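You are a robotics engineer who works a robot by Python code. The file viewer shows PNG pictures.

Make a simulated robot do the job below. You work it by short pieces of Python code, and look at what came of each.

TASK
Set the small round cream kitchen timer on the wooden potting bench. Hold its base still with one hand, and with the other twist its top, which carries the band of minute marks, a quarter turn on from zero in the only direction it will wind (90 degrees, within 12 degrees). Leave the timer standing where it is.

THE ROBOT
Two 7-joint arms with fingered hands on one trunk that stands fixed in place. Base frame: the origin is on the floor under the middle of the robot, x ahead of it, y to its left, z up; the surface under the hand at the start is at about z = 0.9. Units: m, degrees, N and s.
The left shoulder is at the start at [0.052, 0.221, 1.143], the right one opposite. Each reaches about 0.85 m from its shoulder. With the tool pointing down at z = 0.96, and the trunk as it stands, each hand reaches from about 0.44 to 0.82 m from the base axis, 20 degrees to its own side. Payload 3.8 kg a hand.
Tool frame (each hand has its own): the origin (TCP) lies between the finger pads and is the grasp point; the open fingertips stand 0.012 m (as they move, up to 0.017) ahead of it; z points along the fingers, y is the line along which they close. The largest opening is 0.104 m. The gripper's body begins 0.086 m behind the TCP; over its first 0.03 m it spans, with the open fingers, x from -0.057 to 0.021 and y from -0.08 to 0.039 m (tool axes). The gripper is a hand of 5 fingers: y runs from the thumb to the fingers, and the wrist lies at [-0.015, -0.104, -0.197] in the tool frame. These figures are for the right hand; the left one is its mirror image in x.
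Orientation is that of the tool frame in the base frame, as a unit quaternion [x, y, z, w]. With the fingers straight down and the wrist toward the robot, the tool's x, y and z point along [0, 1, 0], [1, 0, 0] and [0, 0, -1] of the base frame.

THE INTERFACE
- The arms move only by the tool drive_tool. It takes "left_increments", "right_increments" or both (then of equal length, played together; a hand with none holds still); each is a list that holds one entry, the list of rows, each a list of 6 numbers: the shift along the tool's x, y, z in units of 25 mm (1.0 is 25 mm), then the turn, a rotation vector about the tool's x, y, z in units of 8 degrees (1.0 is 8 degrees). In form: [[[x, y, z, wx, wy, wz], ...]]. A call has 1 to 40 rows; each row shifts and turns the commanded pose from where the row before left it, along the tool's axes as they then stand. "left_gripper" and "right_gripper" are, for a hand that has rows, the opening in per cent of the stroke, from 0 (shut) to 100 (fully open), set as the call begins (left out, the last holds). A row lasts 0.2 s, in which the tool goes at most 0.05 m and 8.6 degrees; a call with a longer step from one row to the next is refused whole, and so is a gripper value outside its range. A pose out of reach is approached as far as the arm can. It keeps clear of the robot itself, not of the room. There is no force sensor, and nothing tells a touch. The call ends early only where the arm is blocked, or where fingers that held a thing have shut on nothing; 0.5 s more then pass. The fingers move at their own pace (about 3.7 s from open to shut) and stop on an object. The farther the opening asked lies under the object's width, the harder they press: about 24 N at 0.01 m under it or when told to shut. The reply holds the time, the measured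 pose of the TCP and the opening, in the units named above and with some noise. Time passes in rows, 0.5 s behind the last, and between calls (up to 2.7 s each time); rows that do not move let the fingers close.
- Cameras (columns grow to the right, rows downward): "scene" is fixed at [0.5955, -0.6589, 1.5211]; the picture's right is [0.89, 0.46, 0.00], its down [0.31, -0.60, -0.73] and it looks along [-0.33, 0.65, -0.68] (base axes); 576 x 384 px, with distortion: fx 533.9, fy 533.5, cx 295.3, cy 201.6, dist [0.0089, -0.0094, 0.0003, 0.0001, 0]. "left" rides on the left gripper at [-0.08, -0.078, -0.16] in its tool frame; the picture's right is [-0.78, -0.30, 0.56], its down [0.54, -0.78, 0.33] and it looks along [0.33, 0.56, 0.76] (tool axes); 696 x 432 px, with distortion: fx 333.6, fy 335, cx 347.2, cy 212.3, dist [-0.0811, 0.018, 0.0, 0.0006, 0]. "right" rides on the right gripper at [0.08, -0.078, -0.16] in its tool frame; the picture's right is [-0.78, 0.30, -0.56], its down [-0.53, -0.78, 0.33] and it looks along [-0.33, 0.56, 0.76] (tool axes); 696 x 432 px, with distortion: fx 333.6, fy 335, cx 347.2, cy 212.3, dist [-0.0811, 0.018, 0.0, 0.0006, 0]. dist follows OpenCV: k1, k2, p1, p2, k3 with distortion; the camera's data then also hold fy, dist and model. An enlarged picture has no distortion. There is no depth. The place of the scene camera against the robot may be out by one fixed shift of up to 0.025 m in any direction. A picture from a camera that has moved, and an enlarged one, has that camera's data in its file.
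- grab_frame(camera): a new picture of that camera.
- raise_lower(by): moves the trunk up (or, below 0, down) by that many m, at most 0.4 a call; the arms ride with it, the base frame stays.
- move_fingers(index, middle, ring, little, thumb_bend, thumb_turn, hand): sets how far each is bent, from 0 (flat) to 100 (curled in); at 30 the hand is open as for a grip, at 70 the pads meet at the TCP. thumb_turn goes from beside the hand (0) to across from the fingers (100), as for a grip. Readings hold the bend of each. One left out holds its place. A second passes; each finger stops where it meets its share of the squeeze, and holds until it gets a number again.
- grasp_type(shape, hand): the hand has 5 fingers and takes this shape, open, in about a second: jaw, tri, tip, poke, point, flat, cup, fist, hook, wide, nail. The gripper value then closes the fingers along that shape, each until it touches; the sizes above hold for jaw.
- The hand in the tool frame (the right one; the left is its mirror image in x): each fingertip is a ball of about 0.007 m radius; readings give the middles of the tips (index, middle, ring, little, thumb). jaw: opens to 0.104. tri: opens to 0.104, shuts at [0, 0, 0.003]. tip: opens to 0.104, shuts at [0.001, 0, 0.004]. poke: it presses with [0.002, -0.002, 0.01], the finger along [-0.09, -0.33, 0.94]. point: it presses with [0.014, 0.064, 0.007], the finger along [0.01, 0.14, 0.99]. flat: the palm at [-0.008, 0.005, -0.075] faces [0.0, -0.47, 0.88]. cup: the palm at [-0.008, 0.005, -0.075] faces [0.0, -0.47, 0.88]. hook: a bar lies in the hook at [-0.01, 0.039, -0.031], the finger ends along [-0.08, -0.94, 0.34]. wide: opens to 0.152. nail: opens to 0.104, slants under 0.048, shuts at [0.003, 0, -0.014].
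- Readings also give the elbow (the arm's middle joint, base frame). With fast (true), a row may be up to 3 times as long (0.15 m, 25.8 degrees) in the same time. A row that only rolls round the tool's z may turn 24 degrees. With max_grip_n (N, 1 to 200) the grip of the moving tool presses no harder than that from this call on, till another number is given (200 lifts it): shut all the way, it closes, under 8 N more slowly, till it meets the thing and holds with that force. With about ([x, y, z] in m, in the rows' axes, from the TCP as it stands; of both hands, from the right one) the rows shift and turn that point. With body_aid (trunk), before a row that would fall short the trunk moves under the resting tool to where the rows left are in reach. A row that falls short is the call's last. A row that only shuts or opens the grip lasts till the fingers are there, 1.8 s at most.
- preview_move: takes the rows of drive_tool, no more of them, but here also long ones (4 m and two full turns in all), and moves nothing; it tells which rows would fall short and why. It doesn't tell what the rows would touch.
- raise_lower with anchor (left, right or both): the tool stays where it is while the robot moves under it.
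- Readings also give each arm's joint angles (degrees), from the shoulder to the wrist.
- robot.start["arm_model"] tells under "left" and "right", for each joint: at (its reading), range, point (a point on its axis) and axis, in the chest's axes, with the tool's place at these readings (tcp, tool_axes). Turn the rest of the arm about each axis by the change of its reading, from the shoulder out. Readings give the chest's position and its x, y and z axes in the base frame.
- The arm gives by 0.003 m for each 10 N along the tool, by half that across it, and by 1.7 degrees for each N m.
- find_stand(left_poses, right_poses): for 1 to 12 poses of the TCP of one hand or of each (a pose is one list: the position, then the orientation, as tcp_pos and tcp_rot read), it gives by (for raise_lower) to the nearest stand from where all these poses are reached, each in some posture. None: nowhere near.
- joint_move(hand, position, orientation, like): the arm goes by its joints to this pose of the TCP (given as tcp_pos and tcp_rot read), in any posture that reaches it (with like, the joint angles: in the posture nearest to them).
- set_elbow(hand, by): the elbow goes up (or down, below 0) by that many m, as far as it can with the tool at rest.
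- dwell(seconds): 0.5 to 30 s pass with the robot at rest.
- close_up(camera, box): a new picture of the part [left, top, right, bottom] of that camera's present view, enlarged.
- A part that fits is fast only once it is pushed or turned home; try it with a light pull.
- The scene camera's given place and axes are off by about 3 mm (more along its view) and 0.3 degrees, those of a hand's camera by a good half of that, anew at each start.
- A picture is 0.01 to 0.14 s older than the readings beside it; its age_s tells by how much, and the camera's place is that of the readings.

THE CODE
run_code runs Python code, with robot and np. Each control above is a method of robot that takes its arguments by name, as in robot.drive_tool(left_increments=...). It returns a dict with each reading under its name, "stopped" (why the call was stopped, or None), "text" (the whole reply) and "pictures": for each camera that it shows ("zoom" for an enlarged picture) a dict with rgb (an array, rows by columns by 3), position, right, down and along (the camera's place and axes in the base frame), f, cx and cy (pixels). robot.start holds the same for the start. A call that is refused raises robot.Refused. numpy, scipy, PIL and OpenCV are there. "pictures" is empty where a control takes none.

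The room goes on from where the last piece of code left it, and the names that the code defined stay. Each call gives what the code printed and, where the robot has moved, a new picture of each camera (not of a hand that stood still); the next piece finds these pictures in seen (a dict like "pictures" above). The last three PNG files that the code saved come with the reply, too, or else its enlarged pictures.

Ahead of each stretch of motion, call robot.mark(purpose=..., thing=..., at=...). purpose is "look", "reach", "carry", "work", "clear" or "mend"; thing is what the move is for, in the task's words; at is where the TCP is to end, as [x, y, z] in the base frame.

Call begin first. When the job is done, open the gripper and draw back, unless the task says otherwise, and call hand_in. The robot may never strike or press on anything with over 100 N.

Request:
begin()

```text
The code runs in /workdir/runs/start0.
t: 0.0
left_tcp_pos: [0.4255, -0.0644, 1.1876]
left_tcp_rot: [0.707, 0.707, 0.001, 0.0]
left_finger_gap: 0.1038
left_shape: jaw
left_bend: [30.0, 30.0, 30.0, 30.0, 30.0, 97.0]
left_fingertips: [[-0.0056, 0.0578, 0.0022], [0.0107, 0.0593, 0.0042], [0.0276, 0.0594, 0.0001], [0.0428, 0.0567, -0.018], [-0.0003, -0.0591, 0.0014]]
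left_joint angles: [112.9, 8.9, -62.4, 98.0, 69.2, -115.2, 79.0]
left_elbow: [0.3321, 0.2407, 1.2288]
right_tcp_pos: [0.3757, -0.4107, 1.1962]
right_tcp_rot: [0.707, 0.707, 0.0, 0.0]
right_finger_gap: 0.1036
right_shape: jaw
right_bend: [30.0, 30.0, 30.0, 30.0, 30.0, 97.0]
right_fingertips: [[0.006, 0.0583, 0.0031], [-0.0108, 0.0586, 0.0044], [-0.0281, 0.0589, 0.0005], [-0.0424, 0.0572, -0.0191], [0.0004, -0.0592, 0.0021]]
right_joint angles: [51.6, 122.7, -14.0, 113.4, 118.4, -72.4, 13.0]
right_elbow: [-0.0339, -0.4714, 1.2707]
trunk travel left (down, up): [-0.221, 0.235]
chest position: [0.0128, -0.0001, 1.1473]
chest axes: [[0.9894, -0.0002, -0.1454], [0.0002, 1.0, 0.0001], [0.1454, -0.0001, 0.9894]]
at 0 s; pictures: scene, right, left
```

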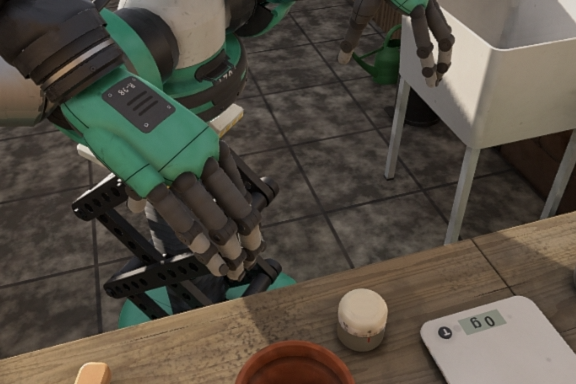

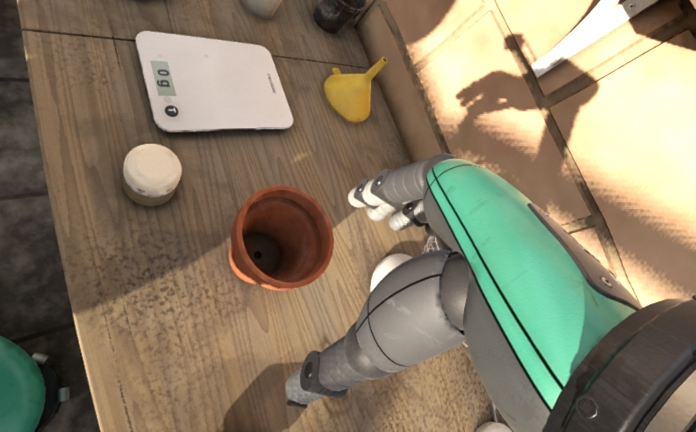

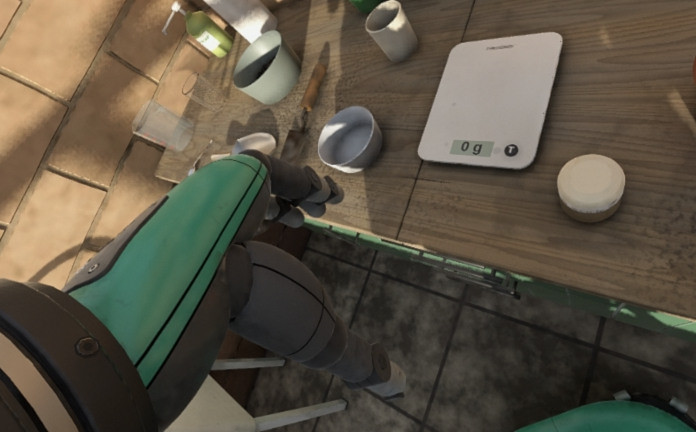

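```python
import json
from PIL import Image
print(robot.start.keys())
print(json.dumps(robot.start['arm_model'], default=lambda o: np.asarray(o).tolist()))
for k,p in robot.start['pictures'].items():
    print(k, {a:(np.round(b,4).tolist() if a not in('rgb','model') else None) for a,b in p.items() if not isinstance(b,str)})
z1=robot.close_up(camera='scene', box=[314,280,410,360])['pictures']['zoom']
z2=robot.close_up(camera='right', box=[100,130,210,220])['pictures']['zoom']
z3=robot.close_up(camera='left', box=[535,140,650,235])['pictures']['zoom']
for i,z in enumerate([z1,z2,z3]):
    print({a:b for a,b in z.items() if a!='rgb'}, z['rgb'].shape)
    Image.fromarray(z['rgb']).save(f'z{i}.png')
```

```text
dict_keys(['stopped', 'text', 't', 'left_tcp_pos', 'left_tcp_rot', 'left_finger_gap', 'left_shape', 'left_bend', 'left_fingertips', 'left_joint angles', 'left_elbow', 'right_tcp_pos', 'right_tcp_rot', 'right_finger_gap', 'right_shape', 'right_bend', 'right_fingertips', 'right_joint angles', 'right_elbow', 'trunk travel left (down, up)', 'chest position', 'chest axes', 'pictures', 'arm_model'])
{"left": {"at": [112.86, 8.91, -62.39, 97.99, 69.19, -115.17, 78.98], "range": [[-66.0, 170.0], [-23.0, 147.0], [-147.0, 147.0], [2.0, 144.0], [-164.0, 164.0], [-115.0, 115.0], [-172.0, 172.0]], "point": [[0.0397, 0.1522, 0.0002], [0.0397, 0.2212, 0.0002], [0.1195, 0.2348, 0.0338], [0.304, 0.2406, 0.1266], [0.3115, 0.1483, 0.1841], [0.2715, -0.0499, 0.2783], [0.3106, -0.0498, 0.2397]], "axis": [[0.0, -1.0, 0.0001], [-0.3887, 0.0001, 0.9214], [-0.9102, -0.1549, -0.384], [0.4106, -0.458, -0.7885], [0.1797, 0.8884, -0.4224], [-0.6898, -0.1924, -0.698], [-0.7112, -0.0006, 0.703]], "slides": [false, false, false, false, false, false, false], "tcp": [0.4034, -0.0648, 0.0983], "tool_axes":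 [[-0.0013, 1.0, -0.0005], [0.9894, 0.0013, 0.1449], [0.1449, -0.0003, -0.9894]]}, "right": {"at": [51.59, 122.67, -14.0, 113.35, 118.44, -72.44, 12.98], "range": [[-66.0, 170.0], [-23.0, 147.0], [-147.0, 147.0], [2.0, 144.0], [-164.0, 164.0], [-115.0, 115.0], [-172.0, 172.0]], "point": [[0.0397, -0.1519, 0.0002], [0.0397, -0.221, 0.0003], [0.0027, -0.2947, 0.0296], [-0.0612, -0.4706, 0.1169], [0.0273, -0.4726, 0.1806], [0.2207, -0.4249, 0.2808], [0.2599, -0.4249, 0.2421]], "axis": [[0.0, -1.0, 0.0001], [-0.6211, -0.0001, -0.7837], [-0.423, -0.8418, 0.3354], [-0.4898, 0.5238, 0.6969], [0.8676, 0.2138, 0.449], [0.1575, -0.9745, 0.1598], [0.7115, -0.0003, -0.7027]], "slides": [false, false, false, false, false, false, false], "tcp": [0.3528, -0.4099, 0.1008], "tool_axes": [[0.0004, 1.0, 0.0], [0.9894, -0.0004, 0.1454], [0.1454, -0.0001, -0.9894]]}}
scene {'position': [0.5955, -0.6589, 1.5211], 'right': [0.8901, 0.4557, 0.0], 'down': [0.309, -0.6037, -0.7349], 'along': [-0.3349, 0.6542, -0.6782], 'f': 533.9, 'cx': 295.3, 'cy': 201.6, 'fy': 533.5, 'dist': [0.0089, -0.0094, 0.0003, 0.0001, 0.0], 'age_s': 0.117, 'rgb': None}
right {'position': [0.2988, -0.3314, 1.3562], 'right': [0.2958, -0.7766, 0.5563], 'down': [-0.7767, -0.5345, -0.3331], 'along': [0.556, -0.3336, -0.7613], 'f': 333.6, 'cx': 347.2, 'cy': 212.3, 'fy': 335.0, 'dist': [-0.0811, 0.018, 0.0, 0.0006, 0.0], 'age_s': 0.112, 'rgb': None}
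left {'position': [0.348, -0.1456, 1.3467], 'right': [-0.2947, -0.7769, -0.5566], 'down': [-0.7782, 0.533, -0.3321], 'along': [0.5546, 0.3353, -0.7616], 'f': 333.6, 'cx': 347.2, 'cy': 212.3, 'fy': 335.0, 'dist': [-0.0811, 0.018, 0.0, 0.0006, 0.0], 'age_s': 0.109, 'rgb': None}
{'position': array([ 0.5955, -0.6589,  1.5211]), 'right': array([0.8901, 0.4557, 0.    ]), 'down': array([ 0.309 , -0.6037, -0.7349]), 'along': array([-0.3349,  0.6542, -0.6782]), 'f': 2562.8, 'cx': -32.0, 'cy': -376.4, 'age_s': 0.117} (384, 576, 3)
{'position': array([ 0.2988, -0.3314,  1.3562]), 'right': array([ 0.2958, -0.7766,  0.5563]), 'down': array([-0.7767, -0.5345, -0.3331]), 'along': array([ 0.556 , -0.3336, -0.7613]), 'f': 1539.5, 'cx': 1268.2, 'cy': 397.1, 'age_s': 0.112} (434, 696, 3)
{'position': array([ 0.348 , -0.1456,  1.3467]), 'right': array([-0.2947, -0.7769, -0.5566]), 'down': array([-0.7782,  0.533 , -0.3321]), 'along': array([ 0.5546,  0.3353, -0.7616]), 'f': 1438.6, 'cx': -762.2, 'cy': 330.7, 'age_s': 0.109} (434, 696, 3)
at 0 s; pictures: z0.png, z1.png, z2.png
```

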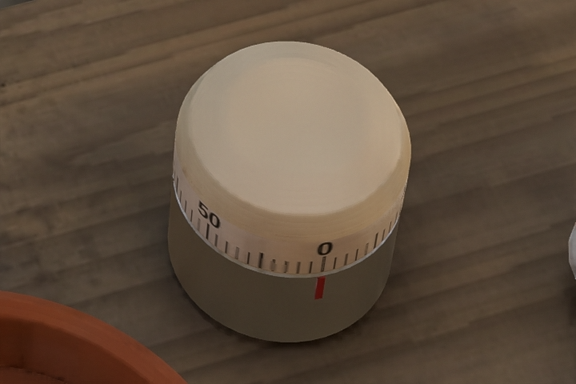

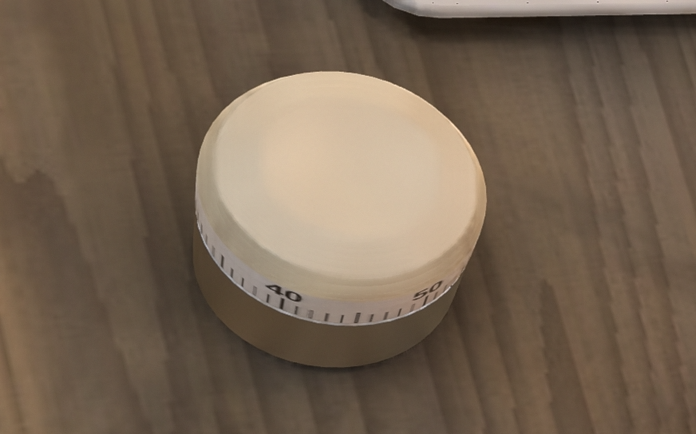

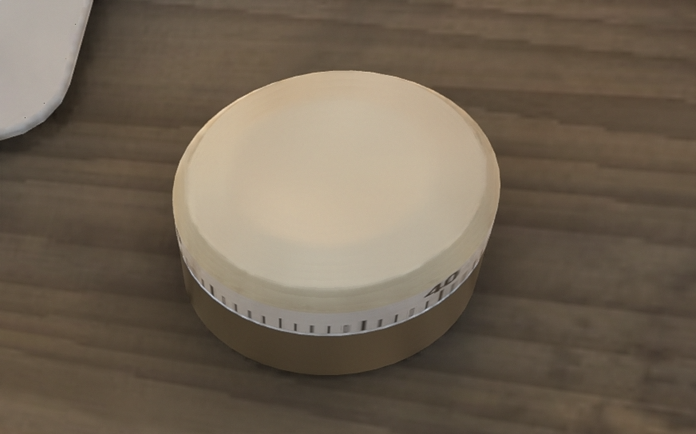

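```python
import cv2
from scipy.spatial.transform import Rotation as Rot
from scipy.optimize import least_squares
def proj(c,P):
    P=np.atleast_2d(P)-np.array(c['position'])
    x=P@np.array(c['right']);y=P@np.array(c['down']);z=P@np.array(c['along'])
    x=x/z;y=y/z
    if 'dist' in c:
        k1,k2,p1,p2,k3=c['dist'];r2=x*x+y*y
        k=1+k1*r2+k2*r2**2+k3*r2**3
        x,y=x*k+2*p1*x*y+p2*(r2+2*x*x), y*k+p1*(r2+2*y*y)+2*p2*x*y
    return np.stack([c['f']*x+c['cx'],c.get('fy',c['f'])*y+c['cy']],1)
def ray(c,uv):
    K=np.array([[c['f'],0,c['cx']],[0,c.get('fy',c['f']),c['cy']],[0,0,1]])
    n=cv2.undistortPoints(np.array([[uv]],float),K,np.array(c.get('dist',[0,0,0,0,0]),float))[0,0]
    d=n[0]*np.array(c['right'])+n[1]*np.array(c['down'])+np.array(c['along'])
    return np.array(c['position']),d/np.linalg.norm(d)
def onz(c,uv,z):
    o,d=ray(c,uv);return o+d*(z-o[2])/d[2]
def tri(obs):
    A=np.zeros((3,3));b=np.zeros(3)
    for c,uv in obs:
        o,d=ray(c,uv);M=np.eye(3)-np.outer(d,d);A+=M;b+=M@o
    P=np.linalg.solve(A,b)
    return P,[np.round(proj(c,P)[0]-uv,1) for c,uv in obs]
S=robot.start['pictures']
print(tri([(z2,(345,167)),(z3,(336,177))]))
print(tri([(z1,(293,130)),(z2,(345,167)),(z3,(336,177))]))
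print('T button',tri([(S['right'],(171.5,111)),(S['left'],(511.5,150.5))]))
print('T button',tri([(S['scene'],(445,332)),(S['right'],(171.5,111)),(S['left'],(511.5,150.5))]))
for i,z in enumerate([z1,z2,z3]):
    im=np.clip((z['rgb']/255.)**0.7*255*1.1,0,255).astype(np.uint8)
    Image.fromarray(im).resize((im.shape[1]*2,im.shape[0]*2),Image.BICUBIC).save(f'z{i}.png')
```

```text
(array([ 0.48632447, -0.25115032,  0.9604543 ]), [array([ 0.6, -0.4]), array([0.5, 0.9])])
(array([ 0.48652564, -0.25190517,  0.9581488 ]), [array([ 6.2, -3.5]), array([3.1, 4.9]), array([3. , 2.5])])
T button (array([ 0.59175257, -0.21435112,  0.91519374]), [array([-0.,  0.]), array([0., 0.])])
T button (array([ 0.58874566, -0.21444408,  0.91984971]), [array([0.2, 0.3]), array([-0.7, -0.5]), array([ 0.7, -0.1])])
at 0 s; pictures: z0.png, z1.png, z2.png
```

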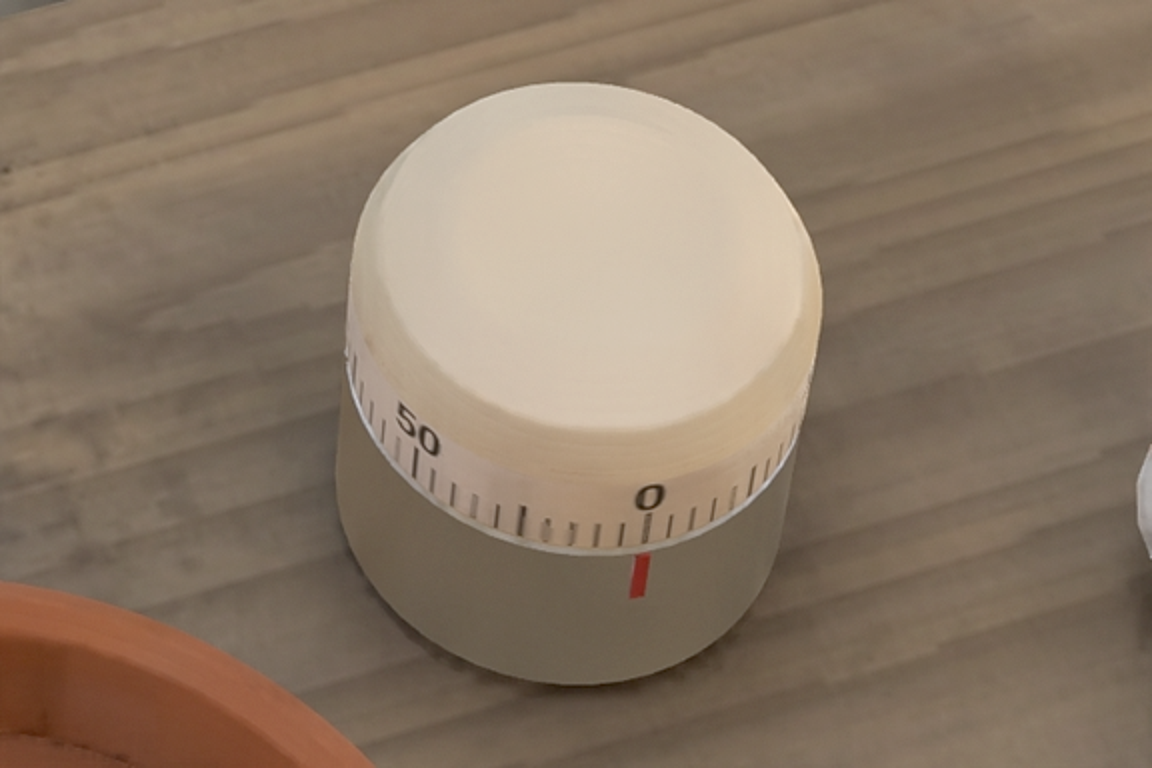

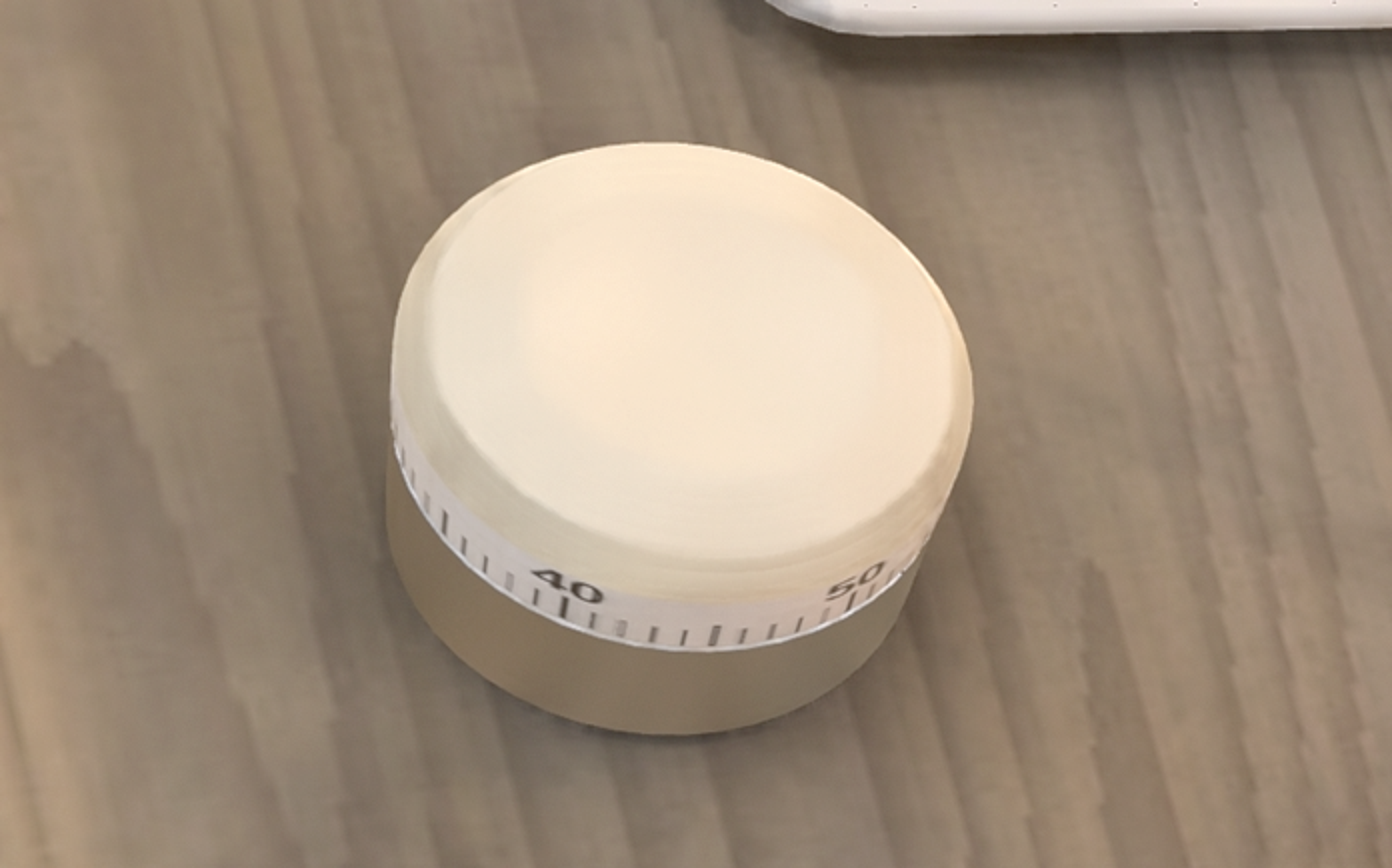

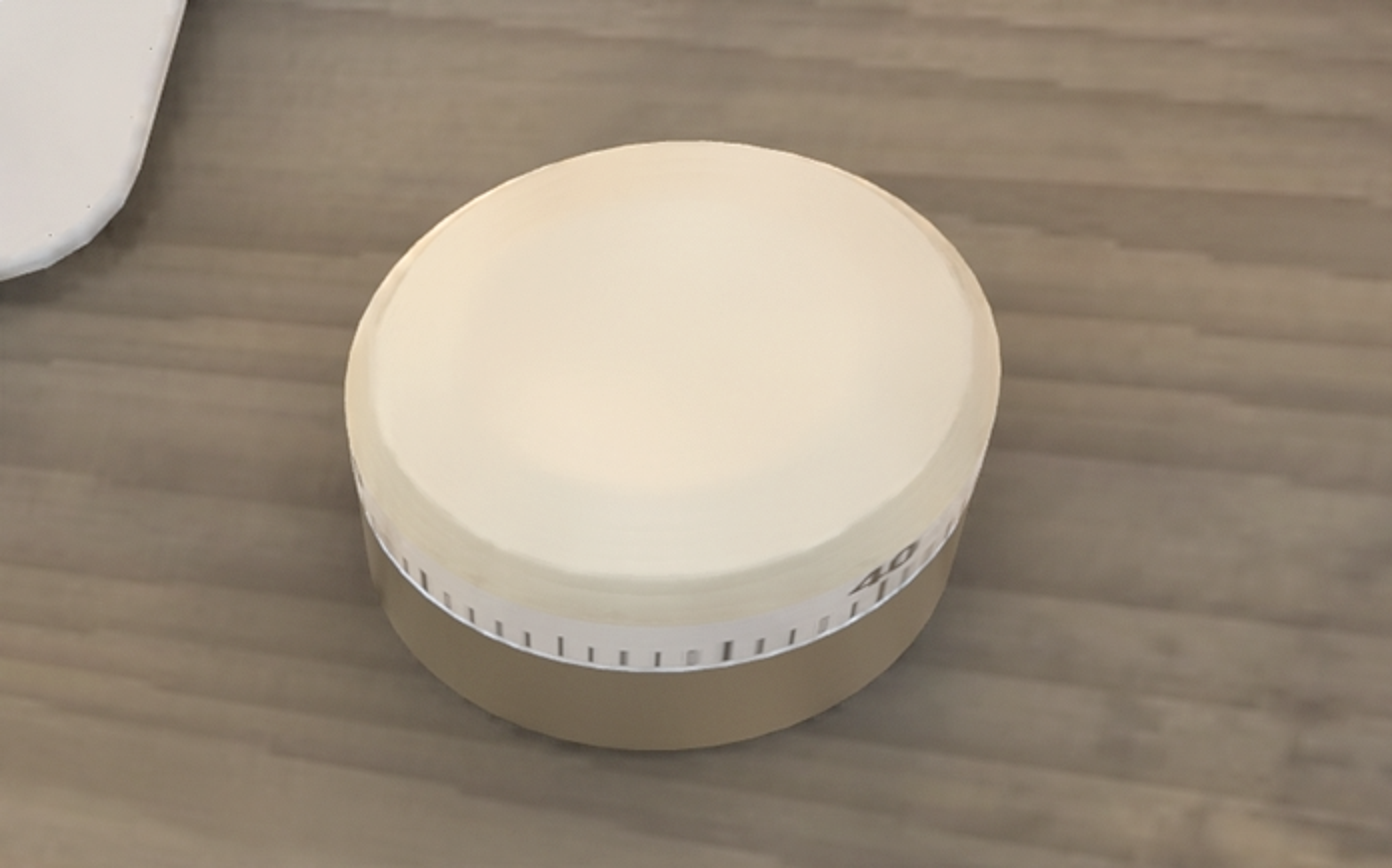

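```python
pts={ 'seam':[[(351,393),(380,447),(430,497),(500,537),(580,554),(650,549),(720,524),(770,482),(797,437)],
 [(402,475),(440,538),(500,592),(580,632),(700,652),(790,640),(860,610),(910,568)],
 [(368,522),(410,583),(480,632),(560,661),(650,672),(760,658),(860,618),(930,562),(962,515)]],
 'bot':[[(347,540),(400,610),(480,663),(580,685),(680,668),(740,630),(772,578)],
 [(393,555),(440,637),(530,703),(670,735),(780,715),(860,662)],
 [(395,630),(460,693),(560,738),(660,750),(780,728),(880,670),(930,615)]],
 'top':[[(375,280),(420,360),(500,413),(600,428),(700,410),(770,360),(803,290)],
 [(430,340),(460,430),(530,500),(620,545),(720,560),(830,535),(915,470),(953,380)],
 [(372,380),(410,480),(500,548),(650,578),(780,553),(880,500),(950,420),(972,340)]]}
Z=[z1,z2,z3]
def res(p):
    cx,cy,rs,zs,rb,zb,rt,zt=p[:8];sh=p[8:11]
    out=[]
    for name,r,z in(('seam',rs,zs),('bot',rb,zb),('top',rt,zt)):
        for i,c in enumerate(Z):
            c=dict(c)
            if i==0:c['position']=c['position']+sh
            for uv in pts[name][i]:
                P=onz(c,(np.array(uv)-0.5)/2,z)
                out.append((np.hypot(P[0]-cx,P[1]-cy)-r)*1000*(0.4 if name=='top' else 1))
    return np.r_[out,sh*50]
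f=least_squares(res,[.486,-.251,.032,.93,.032,.9,.028,.96,0,0,0])
print(np.round(f.x,4),np.round(np.std(f.fun),2))
cx,cy,rs,zs,rb,zb,rt,zt=f.x[:8]
for i,c in enumerate(Z):
    c=dict(c)
    if i==0:c['position']=c['position']+f.x[8:]
    im=c['rgb'].copy()
    a=np.linspace(0,2*np.pi,90)
    for r,z in((rs,zs),(rb,zb),(rt,zt)):
        for u in proj(c,np.c_[cx+r*np.cos(a),cy+r*np.sin(a),z+0*a]): cv2.circle(im,tuple(np.round(u).astype(int).tolist()),1,(0,255,0),-1)
    Image.fromarray(im).save(f'z{i}.png')
# top-down maps
def topmap(c,z=0.9,x0=0.25,x1=1.0,y0=-0.75,y1=0.35,s=0.001):
    xs=np.arange(x1,x0,-s);ys=np.arange(y1,y0,-s)
    X,Y=np.meshgrid(xs,ys,indexing='ij')
    uv=proj(c,np.c_[X.ravel(),Y.ravel(),np.full(X.size,z)]).reshape(*X.shape,2).astype(np.float32)
    im=cv2.remap(c['rgb'],uv[...,0],uv[...,1],cv2.INTER_LINEAR)
    for x in np.arange(0.3,1.0,0.1):
        r=int((x1-x)/s);cv2.line(im,(0,r),(im.shape[1],r),(0,255,255),1);cv2.putText(im,f'{x:.1f}',(0,r),0,0.5,(255,255,0))
    for y in np.arange(-0.7,0.35,0.1):
        r=int((y1-y)/s);cv2.line(im,(r,0),(r,im.shape[0]),(0,255,255),1);cv2.putText(im,f'{y:.1f}',(r,15),0,0.5,(255,255,0))
    return im
Image.fromarray(topmap(S['right'])).save('mr.png');Image.fromarray(topmap(S['left'])).save('ml.png')
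```

```text
[ 0.4895 -0.2518  0.0314  0.9288  0.0312  0.8973  0.0281  0.9516  0.0028
  0.004  -0.0117] 0.38
at 0 s; pictures: z2.png, mr.png, ml.png
```

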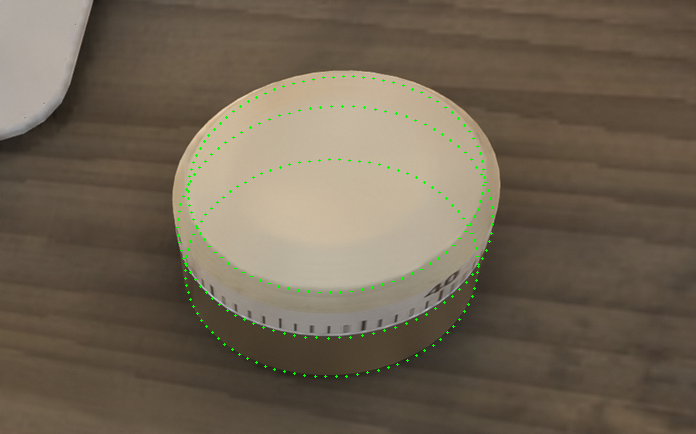

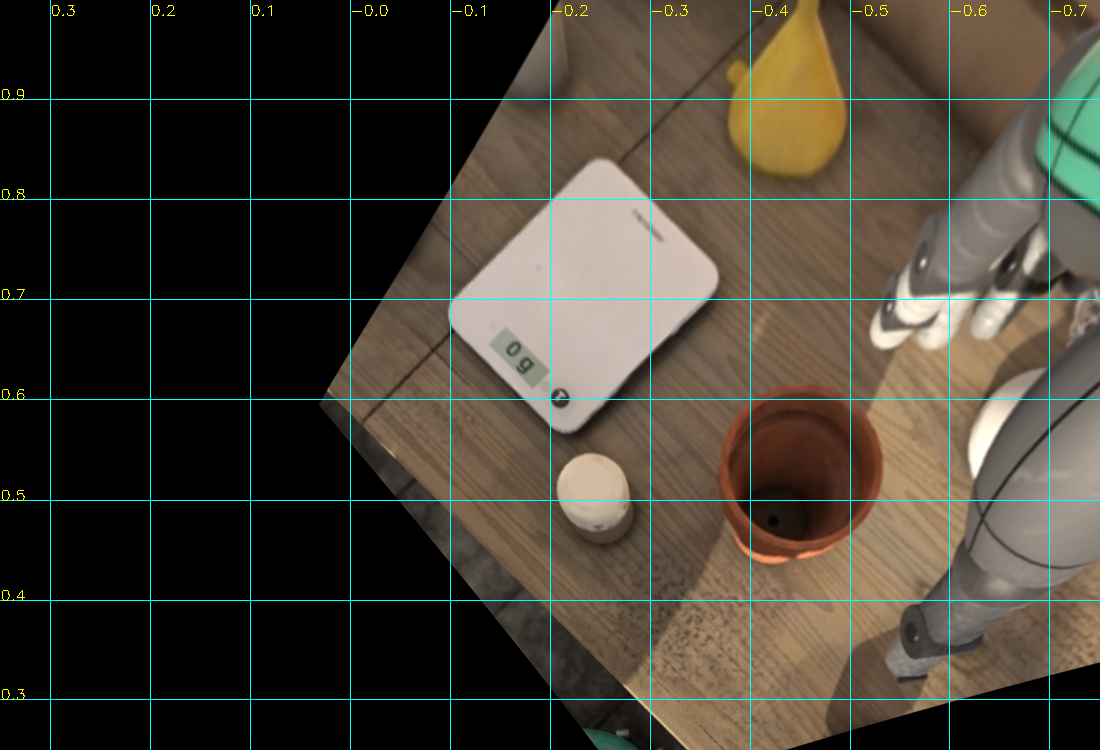

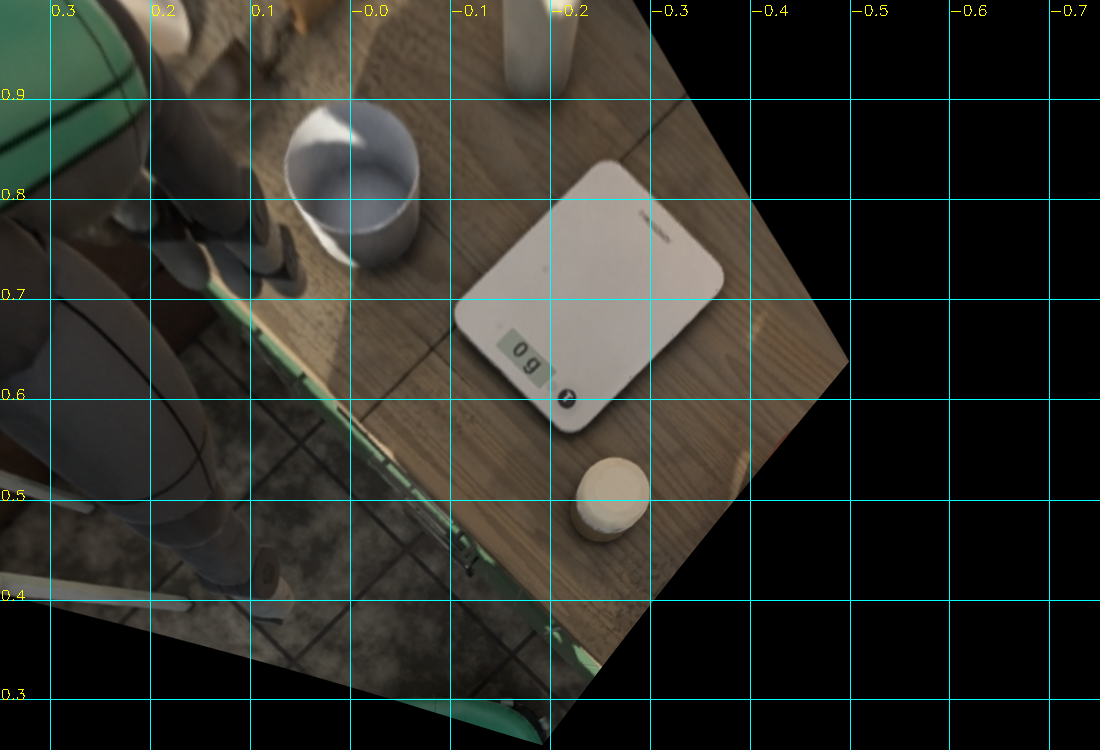

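```python
a=robot.close_up(camera='scene', box=[0,40,360,290])['pictures']['zoom']
b=robot.close_up(camera='scene', box=[320,0,470,100])['pictures']['zoom']
c_=robot.close_up(camera='right', box=[260,130,696,432])['pictures']['zoom']
for i,z in enumerate([a,b,c_]):
    im=np.clip((z['rgb']/255.)**0.7*255*1.1,0,255).astype(np.uint8)
    Image.fromarray(im).resize((im.shape[1]*2,im.shape[0]*2),Image.BICUBIC).save(f'h{i}.png')
hA,hB,hC=a,b,c_
```

```text
at 0 s; pictures: h0.png, h1.png, h2.png
```

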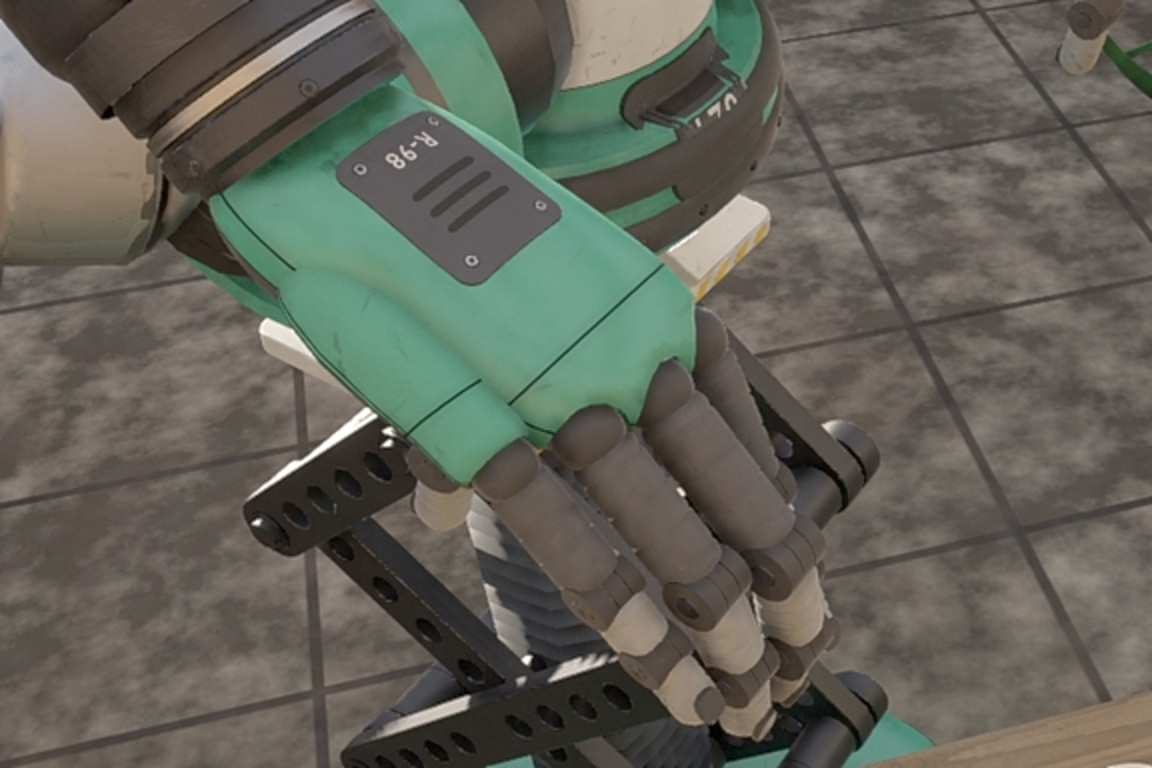

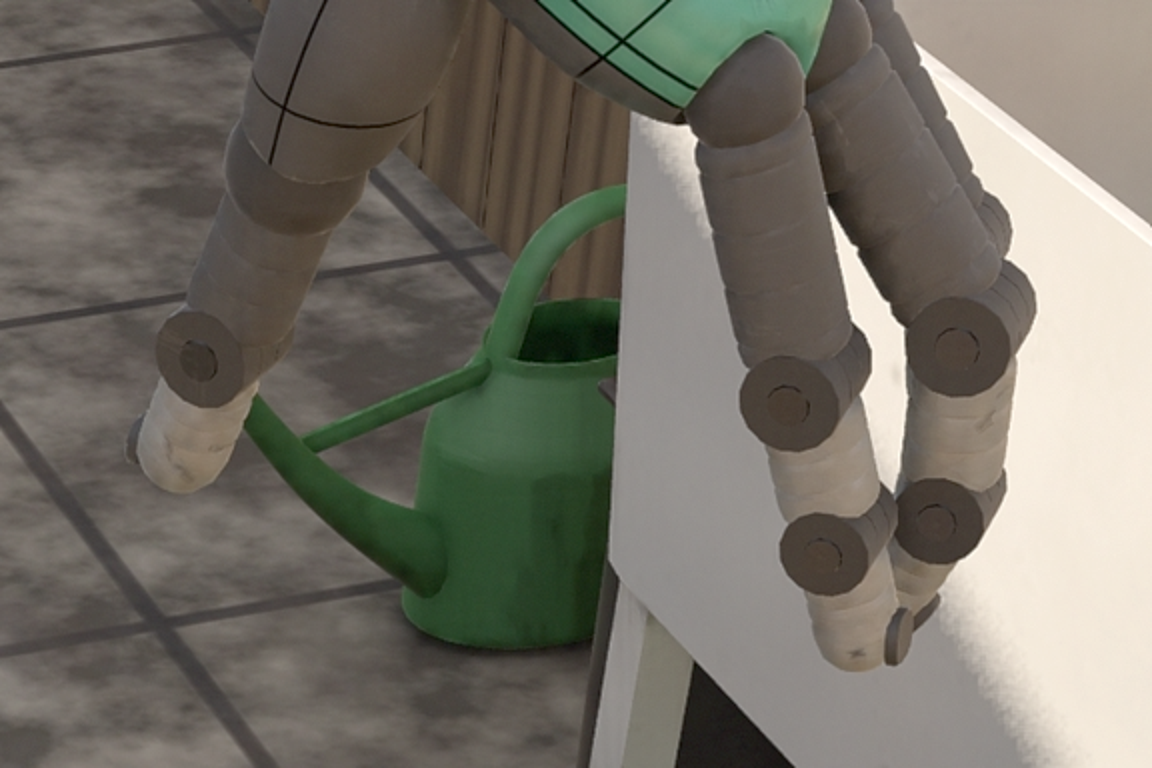

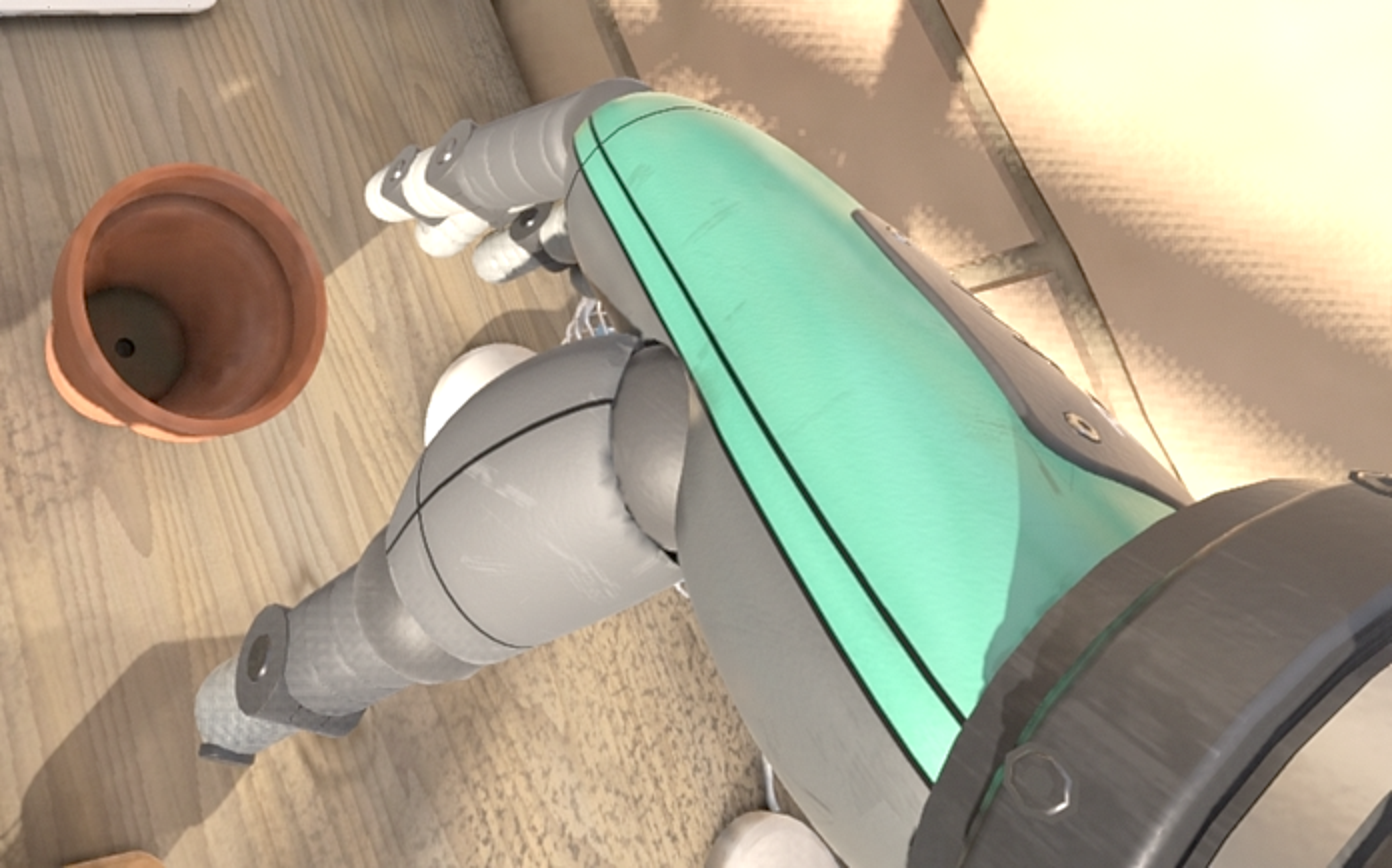

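```python
st=robot.start
def pose(r,h): return np.array(r[h+'_tcp_pos'],float),Rot.from_quat(r[h+'_tcp_rot'])
pL,RL=pose(st,'left');pR,RR=pose(st,'right')
def sh(c,s): c=dict(c);c['position']=np.array(c['position'])+s;return c
obs=[(hB,pL+RL.apply(st['left_fingertips'][4]),(182,450)),(hB,pL+RL.apply(st['left_fingertips'][0]),(855,628)),
     (hA,pR+RR.apply(st['right_fingertips'][4]),(441,502)),(hA,pR+RR.apply(st['right_fingertips'][3]),(694,698)),(hA,pR+RR.apply(st['right_fingertips'][2]),(746,712))]
g=least_squares(lambda s:np.concatenate([proj(sh(c,s),P)[0]-np.array(uv)/2 for c,P,uv in obs]),[0,0,0]);print(g.x,np.round(g.fun,1))
ss=g.x
def tool_at_x(c,uv,p,R,x):
    o,d=ray(sh(c,ss),np.array(uv)/2);o=R.inv().apply(o-p);d=R.inv().apply(d)
    return np.round(o+d*(x-o[0])/d[0],4)
for n,uv,x in [('iMCP',(748,95),-0.006),('iPIP',(788,404),-0.014),('iDIP',(823,553),-0.0135),('mPIP',(957,347),0.003),('mDIP',(937,520),0.0035),('mMCP',(825,40),0.011),('tIP',(198,360),-0.009),('tMCP',(295,170),0),('tmeta',(365,30),0)]:
    print('L',n,tool_at_x(hB,uv,pL,RL,x))
for n,uv,x in [('lMCP',(505,468),-0.044),('lPIP',(580,607),-0.051),('lDIP',(635,670),-0.05),('rMCP',(590,437),-0.028),('rPIP',(686,605),-0.036),('rDIP',(728,688),-0.0355),('mMCP',(668,395),-0.011),('mPIP',(765,578),-0.019),('iMCP',(700,335),0.006)]:
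    print('R',n,tool_at_x(hA,uv,pR,RR,x))
# pot rim
rimR=[(190,165),(270,200),(318,270),(325,330),(300,392),(230,432),(150,428),(90,385),(68,310),(90,225),(135,178)]
rimS=[(235,381),(245,362),(265,347),(295,341),(325,347),(345,362),(355,380)]
def rr(p):
    o=[np.hypot(*(onz(hC,np.array(u)/2,p[2])[:2]-p[:2]))-p[3] for u in rimR]+[np.hypot(*(onz(sh(S['scene'],ss),u,p[2])[:2]-p[:2]))-p[3] for u in rimS]
    return np.array(o)*1000
g2=least_squares(rr,[.48,-.42,1.0,.06]);print('pot',g2.x,np.round(g2.fun,1))
def res2(p): return res(np.r_[p,ss])[:-3]
g3=least_squares(res2,f.x[:8]);print(np.round(g3.x,4),np.std(g3.fun))
```

```text
[ 0.00297033  0.00401878 -0.00411853] [ 0.5 -1.8 -1.5 -0.5  2.4  1.4  1.7  1.  -2.2  1.1]
L iMCP [-0.006   0.0282 -0.0782]
L iPIP [-0.014   0.0436 -0.0364]
L iDIP [-0.0135  0.0528 -0.0135]
L mPIP [ 0.003   0.0637 -0.0426]
L mDIP [ 0.0035  0.0658 -0.014 ]
L mMCP [ 0.011   0.0342 -0.0813]
L tIP [-0.009  -0.054  -0.0192]
L tMCP [ 0.     -0.0433 -0.0499]
L tmeta [ 0.     -0.0338 -0.0741]
R lMCP [-0.044   0.0139 -0.0771]
R lPIP [-0.051   0.0344 -0.0485]
R lDIP [-0.05    0.0464 -0.032 ]
R rMCP [-0.028   0.0258 -0.0786]
R rPIP [-0.036   0.0527 -0.0439]
R rDIP [-0.0355  0.0614 -0.0186]
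R mMCP [-0.011   0.036  -0.0823]
R mPIP [-0.019   0.0637 -0.0425]
R iMCP [ 0.006   0.0343 -0.0875]
pot [ 0.47611215 -0.42185583  1.00933982  0.06278827] [-0.9 -0.9 -0.1  0.2 -0.1 -0.9  2.2  3.5 -1.4 -5.1 -2.9 -1.7 -0.3 -0.2
 -0.4  2.2  3.6  3.3]
[ 0.4885 -0.2512  0.0322  0.9355  0.0319  0.904   0.0284  0.9569] 0.7460745105399691
at 0 s; pictures: none, as the robot has not moved
```

```python
AM=st['arm_model']
def chest(r): return np.array(r['chest position']),np.array(r['chest axes']).T
def fk(h,q,r=st):
    m=AM[h];R=np.eye(3);t=np.zeros(3);P=[]
    for i in range(7):
        a=np.array(m['axis'][i]);a=a/np.linalg.norm(a);p=np.array(m['point'][i])
        P.append(R@p+t)
        Ri=Rot.from_rotvec(a*np.radians(q[i]-m['at'][i])).as_matrix()
        t=R@(p-Ri@p)+t;R=R@Ri
    c,C=chest(r)
    return c+C@(R@np.array(m['tcp'])+t),Rot.from_matrix(C@R@np.array(m['tool_axes']).T),np.array([c+C@p for p in P])
def ik(h,p,R,q0,r=st,w=0.002):
    lo,hi=np.array(AM[h]['range']).T
    def e(q):
        a,b,_=fk(h,q,r);return np.r_[(a-p)*100,(b*R.inv()).as_rotvec()*20,(q-q0)*w]
    s=least_squares(e,np.clip(q0,lo+.5,hi-.5),bounds=(lo,hi));return s.x,np.linalg.norm(s.fun[:6])
T=np.array([0.489,-0.2515]);ZT=0.900
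def Rleft(az,th,roll=0):
    a,t=np.radians([az,th]);z=np.array([np.cos(a)*np.cos(t),np.sin(a)*np.cos(t),-np.sin(t)])
    x=np.array([np.cos(a)*np.sin(t),np.sin(a)*np.sin(t),np.cos(t)])
    return Rot.from_matrix(np.c_[x,np.cross(z,x),z])*Rot.from_euler('z',roll,degrees=True)
def Rright(az):
    a=np.radians(az);y=np.array([np.cos(a),np.sin(a),0]);z=np.array([0,0,-1.])
    return Rot.from_matrix(np.c_[np.cross(y,z),y,z])
print(fk('left',st['left_joint angles'])[0],fk('left',st['left_joint angles'])[2])
rng=np.random.default_rng(0)
for az in(-30,-45,-60):
    R=Rleft(az,13);p=np.r_[T,0.915]-R.apply([0,0,0.008])
    print('az',az,np.degrees((R*RL.inv()).magnitude()))
    for k in range(6):
        lo,hi=np.array(AM['left']['range']).T
        q0=np.array(st['left_joint angles']) if k==0 else rng.uniform(lo,hi)*0.7
        q,e=ik('left',p,R,q0)
        if e<0.05: print(k,np.round(q),np.round(fk('left',q)[2][[3,5]],3).tolist())
    print(robot.find_stand(left_poses=[list(p)+list(R.as_quat())])['text'])
q=np.array(st['right_joint angles'])
for az in(0,30,60,90,60,30,0,-30,-45):
    q,e=ik('right',np.r_[T,0.952],Rright(az),q);print(az,np.round(q),round(e,3),np.round(fk('right',q)[2][[3,5]],3).tolist())
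```

```text
[ 0.42605405 -0.06496163  1.18604998] [[ 0.0521387   0.15209204  1.14174072]
 [ 0.0521525   0.22109204  1.14174762]
 [ 0.13598194  0.23465761  1.16344902]
 [ 0.33197758  0.2403731   1.22857239]
 [ 0.34767308  0.14804698  1.28435083]
 [ 0.32162582 -0.05017325  1.38327713]
 [ 0.35472069 -0.05004818  1.33941763]]
az -30 133.85379338676094
0 [ 107.    1. -126.   96.  -40.  -33.   63.] [[0.344, 0.204, 1.167], [0.371, -0.063, 0.976]]
1 [ 69.  13. -88.  96.   1. -18. -21.] [[0.306, 0.259, 0.999], [0.371, -0.063, 0.976]]
3 [  16.  -19.  -35.   96.   38.  -48. -128.] [[0.111, 0.112, 0.875], [0.371, -0.063, 0.976]]
4 [  81.   12. -100.   96.  -19.  -19.   12.] [[0.328, 0.256, 1.048], [0.371, -0.063, 0.976]]
5 [  20.  -13.  -39.   96. -141.   44.   59.] [[0.13, 0.137, 0.872], [0.371, -0.063, 0.976]]
by: 0.0
az -45 145.07683649505057
0 [ 81.  15. -97.  89.  -6.   5.  -4.] [[0.327, 0.267, 1.049], [0.424, -0.039, 0.976]]
1 [  26.  -13.  -32.   89. -120.   57.   42.] [[0.163, 0.139, 0.882], [0.424, -0.039, 0.976]]
2 [ 82.  15. -98.  89.   5.   5. -14.] [[0.328, 0.267, 1.054], [0.424, -0.039, 0.976]]
5 [  37.    0.  -47.   89.   72.  -43. -130.] [[0.212, 0.201, 0.896], [0.424, -0.039, 0.976]]
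by: 0.0
az -60 156.56422564430372
0 [  87.   11. -103.   77.    1.   30.   -9.] [[0.337, 0.249, 1.077], [0.481, -0.029, 0.976]]
1 [ 71.  12. -82.  77. -39.  34.  16.] [[0.314, 0.252, 1.012], [0.481, -0.029, 0.976]]
2 [ 71.  12. -82.  77. -39.  34.  16.] [[0.313, 0.252, 1.011], [0.481, -0.029, 0.976]]
3 [ 41.  -6. -38.  77. -95.  63.  32.] [[0.228, 0.171, 0.912], [0.481, -0.029, 0.976]]
4 [  39.   -9.  -34.   77.   81.  -66. -148.] [[0.22, 0.159, 0.909], [0.481, -0.029, 0.976]]
by: -0.1
0 [-15. 129.  15. 126.  72. -39.  71.] 0.003 [[0.154, -0.445, 1.302], [0.385, -0.267, 1.149]]
30 [-21. 113.  23. 119.  97. -37.  12.] 0.003 [[0.137, -0.485, 1.237], [0.406, -0.317, 1.149]]
60 [-37. 111.  39. 107. 126. -47. -41.] 0.002 [[0.157, -0.486, 1.212], [0.45, -0.35, 1.149]]
90 [-50. 119.  50.  93. 141. -66. -77.] 0.001 [[0.199, -0.465, 1.211], [0.504, -0.356, 1.149]]
60 [-39. 111.  42. 107. 125. -48. -41.] 0.002 [[0.156, -0.487, 1.207], [0.45, -0.35, 1.149]]
30 [-33. 106.  38. 119.  91. -44.  12.] 0.002 [[0.135, -0.497, 1.2], [0.406, -0.317, 1.149]]
0 [-34. 110.  40. 126.  67. -56.  62.] 0.002 [[0.15, -0.488, 1.214], [0.385, -0.267, 1.149]]
-30 [-38. 123.  43. 125.  65. -73.  98.] 0.001 [[0.193, -0.456, 1.247], [0.391, -0.212, 1.149]]
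-45 [-40. 129.  45. 122.  70. -81. 113.] 0.0 [[0.216, -0.435, 1.259], [0.404, -0.188, 1.149]]
at 0 s; pictures: scene
```

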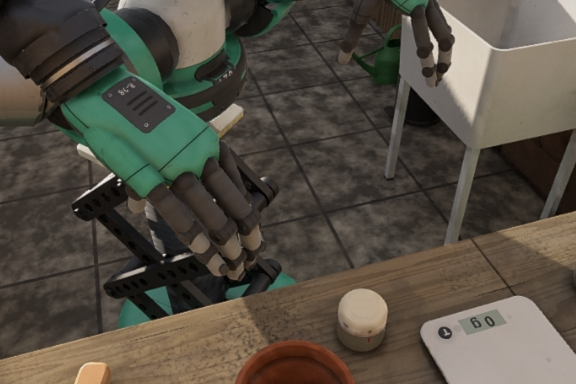

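```python
FING={'i':[(0.008,0.028,-0.080),(0.007,0.044,-0.037),(0.006,0.053,-0.0135),(0.006,0.058,0.003)],
'm':[(-0.011,0.034,-0.081),(-0.011,0.0637,-0.0425),(-0.011,0.0658,-0.014),(-0.011,0.059,0.004)],
'r':[(-0.028,0.026,-0.079),(-0.028,0.053,-0.044),(-0.028,0.061,-0.0186),(-0.028,0.059,0)],
'l':[(-0.046,0.014,-0.08),(-0.044,0.034,-0.0485),(-0.043,0.046,-0.032),(-0.043,0.057,-0.019)],
't':[(0.003,-0.02,-0.09),(0,-0.043,-0.05),(0,-0.054,-0.019),(0,-0.059,0.002)]}
def hand(h,ang):
    out=[]
    for k,J in FING.items():
        J=np.array(J);a=ang.get(k,0)*(-1 if k=='t' else 1)
        J=J[0]+Rot.from_euler('x',a,degrees=True).apply(J-J[0])
        rad=[0.02,0.012,0.0095,0.008] if k=='t' else [0.011,0.01,0.009,0.007]
        for i in range(3):
            for s in np.linspace(0,1,6): out.append(np.r_[J[i]*(1-s)+J[i+1]*s,rad[i]*(1-s)+rad[i+1]*s])
    for x in np.linspace(-0.044,0.01,5):
        for s in np.linspace(0,1,7): out.append([x,0.025-0.063*s,-0.083-0.034*s,0.014])
    for s in (0,0.03,0.06): out.append([-0.015,-0.104+0.6*s,-0.197+0.8*s,0.05])
    out.append([0.08,-0.078,-0.16,0.03])
    out=np.array(out)
    if h=='left':out[:,0]*=-1
    return out
def place(H,p,R): return np.c_[p+R.apply(H[:,:3]),H[:,3]]
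def clear(A,B): return (np.linalg.norm(A[:,None,:3]-B[None,:,:3],axis=2)-A[:,None,3]-B[None,:,3]).min()
e1=onz(S['right'],(100,430),0.9);e2=onz(S['right'],(22,30),0.9);print(e1,e2)
ed=(e2-e1)[:2];ed/=np.linalg.norm(ed);en=np.array([-ed[1],ed[0]]);print('edge n',en,(e1[:2]-T)@en)
def cbench(A):
    d=np.maximum((A[:,:2]-e1[:2])@en,0);z=np.maximum(A[:,2]-ZT,0);return (np.hypot(d,z)-A[:,3]).min()
def ccyl(A,c,r,zt):
    d=np.maximum(np.linalg.norm(A[:,:2]-c,axis=1)-r,0);z=np.maximum(A[:,2]-zt,0);return (np.hypot(d,z)-A[:,3]).min()
HLg=hand('left',dict(i=13,t=12.5,m=-22,r=-22,l=-22));HRg=hand('right',dict(i=13,t=12.5,m=14,r=0,l=0));HRo=hand('right',{});HLo=hand('left',{})
for th in(10,14):
    RLg=Rleft(-36,th,-2);pLg=np.r_[T,0.916]-RLg.apply([0,0,0.008]);A=place(HLg,pLg,RLg)
    print('th',th,'bench',round(cbench(A),4),'tips',A[17,:3],A[89,:3])
    print([(az,round(clear(A,place(HRg,np.r_[T,0.951],Rright(az))),4),round(clear(A,place(HRo,np.r_[T,0.951],Rright(az))),4),round(ccyl(place(HRo,np.r_[T,0.951],Rright(az)),g2.x[:2],0.064,1.012),3)) for az in(90,75,60,45,30,0,-15,-30,-45)])
def rows(poses):
    out=[]
    for (p,R),(p2,R2) in zip(poses[:-1],poses[1:]):
        out.append(np.r_[R.inv().apply(p2-p)/0.025,np.degrees((R.inv()*R2).as_rotvec())/8].tolist())
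    return out
def ease(n,r=0.25):
    t=(np.arange(n)+.5)/n;v=np.minimum(1,np.minimum(t,1-t)/r);v=np.sin(v*np.pi/2)
    return np.r_[0,np.cumsum(v)/v.sum()]
def path(p0,R0,p1,R1,n,via=None):
    w=(R0.inv()*R1).as_rotvec();via=(p0+p1)/2 if via is None else np.array(via)
    return [((1-s)**2*p0+2*s*(1-s)*via+s*s*p1,R0*Rot.from_rotvec(w*s)) for s in ease(n)]
RLg=Rleft(-36,12,-2);pLg=np.r_[T,0.916]-RLg.apply([0,0,0.008])
pLp=pLg-RLg.apply([0,0,0.06])+[0,0,0.012]
PL=path(pL,RL,pLp,RLg,24,via=[0.39,-0.14,1.0])
pRp=np.r_[T,1.04]
PR=path(pR,RR,pRp,Rright(65),24,via=[0.47,-0.29,1.17])
for (a,A),(b,B) in list(zip(PL,PR))[::2]:
    X=place(HLo,a,A);Y=place(HRo,b,B)
    print(np.round([cbench(X),ccyl(X,T,0.032,0.96),clear(X,Y),ccyl(Y,g2.x[:2],0.064,1.012)],3),np.round(X[-4,:3],3))
print(robot.preview_move(left_increments=[rows(PL)],right_increments=[rows(PR)])['text'])
```

```text
[ 0.22831374 -0.35930973  0.9       ] [ 0.57606094 -0.01206499  0.9       ]
edge n [-0.70659538  0.70761781] 0.10791161932454343
th 10 bench 0.0045 tips [ 0.46527053 -0.28215231  0.91148581] [ 0.51143838 -0.22065899  0.91464315]
[(90, np.float64(0.0076), np.float64(0.0091), np.float64(0.04)), (75, np.float64(0.0084), np.float64(0.0149), np.float64(0.041)), (60, np.float64(0.0105), np.float64(0.02), np.float64(0.047)), (45, np.float64(0.013), np.float64(0.0142), np.float64(0.051)), (30, np.float64(0.0115), np.float64(0.0085), np.float64(0.06)), (0, np.float64(0.0116), np.float64(-0.0018), np.float64(0.055)), (-15, np.float64(0.0152), np.float64(-0.0003), np.float64(0.049)), (-30, np.float64(0.0188), np.float64(0.0048), np.float64(0.041)), (-45, np.float64(0.0164), np.float64(0.009), np.float64(0.031))]
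th 14 bench 0.0046 tips [ 0.4650181  -0.28196891  0.91157916] [ 0.51136176 -0.22060332  0.9146447 ]
[(90, np.float64(0.0053), np.float64(0.0061), np.float64(0.04)), (75, np.float64(0.0065), np.float64(0.0129), np.float64(0.041)), (60, np.float64(0.0093), np.float64(0.0187), np.float64(0.047)), (45, np.float64(0.0124), np.float64(0.0134), np.float64(0.051)), (30, np.float64(0.01), np.float64(0.0053), np.float64(0.06)), (0, np.float64(0.0093), np.float64(-0.0036), np.float64(0.055)), (-15, np.float64(0.0121), np.float64(-0.0023), np.float64(0.049)), (-30, np.float64(0.0153), np.float64(0.0023), np.float64(0.041)), (-45, np.float64(0.0146), np.float64(0.0053), np.float64(0.031))]
[0.279 0.263 0.133 0.173] [ 0.321 -0.05   1.384]
[0.271 0.253 0.124 0.172] [ 0.313 -0.052  1.371]
[0.25  0.226 0.113 0.167] [ 0.291 -0.057  1.334]
[0.222 0.191 0.129 0.159] [ 0.267 -0.06   1.283]
[0.186 0.157 0.167 0.15 ] [ 0.248 -0.059  1.232]
[0.154 0.126 0.134 0.144] [ 0.238 -0.053  1.182]
[0.123 0.098 0.111 0.13 ] [ 0.236 -0.045  1.136]
[0.094 0.075 0.097 0.113] [ 0.243 -0.036  1.095]
[0.068 0.057 0.091 0.096] [ 0.258 -0.028  1.059]
[0.047 0.047 0.096 0.078] [ 0.281 -0.02   1.03 ]
[0.036 0.043 0.087 0.063] [ 0.309 -0.016  1.009]
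[0.033 0.044 0.084 0.054] [ 0.333 -0.016  0.997]
[0.031 0.045 0.083 0.051] [ 0.343 -0.016  0.994]
every row is in reach
left fingertips at the last pose, as now bent (base frame): [[0.402, -0.262, 0.937], [0.406, -0.265, 0.954], [0.405, -0.265, 0.971], [0.395, -0.253, 0.99], [0.471, -0.167, 0.939]]
right fingertips at the last pose, as now bent (base frame): [[0.508, -0.196, 1.038], [0.524, -0.202, 1.037], [0.54, -0.209, 1.041], [0.552, -0.218, 1.06], [0.464, -0.305, 1.039]]
at 0 s; pictures: scene
```

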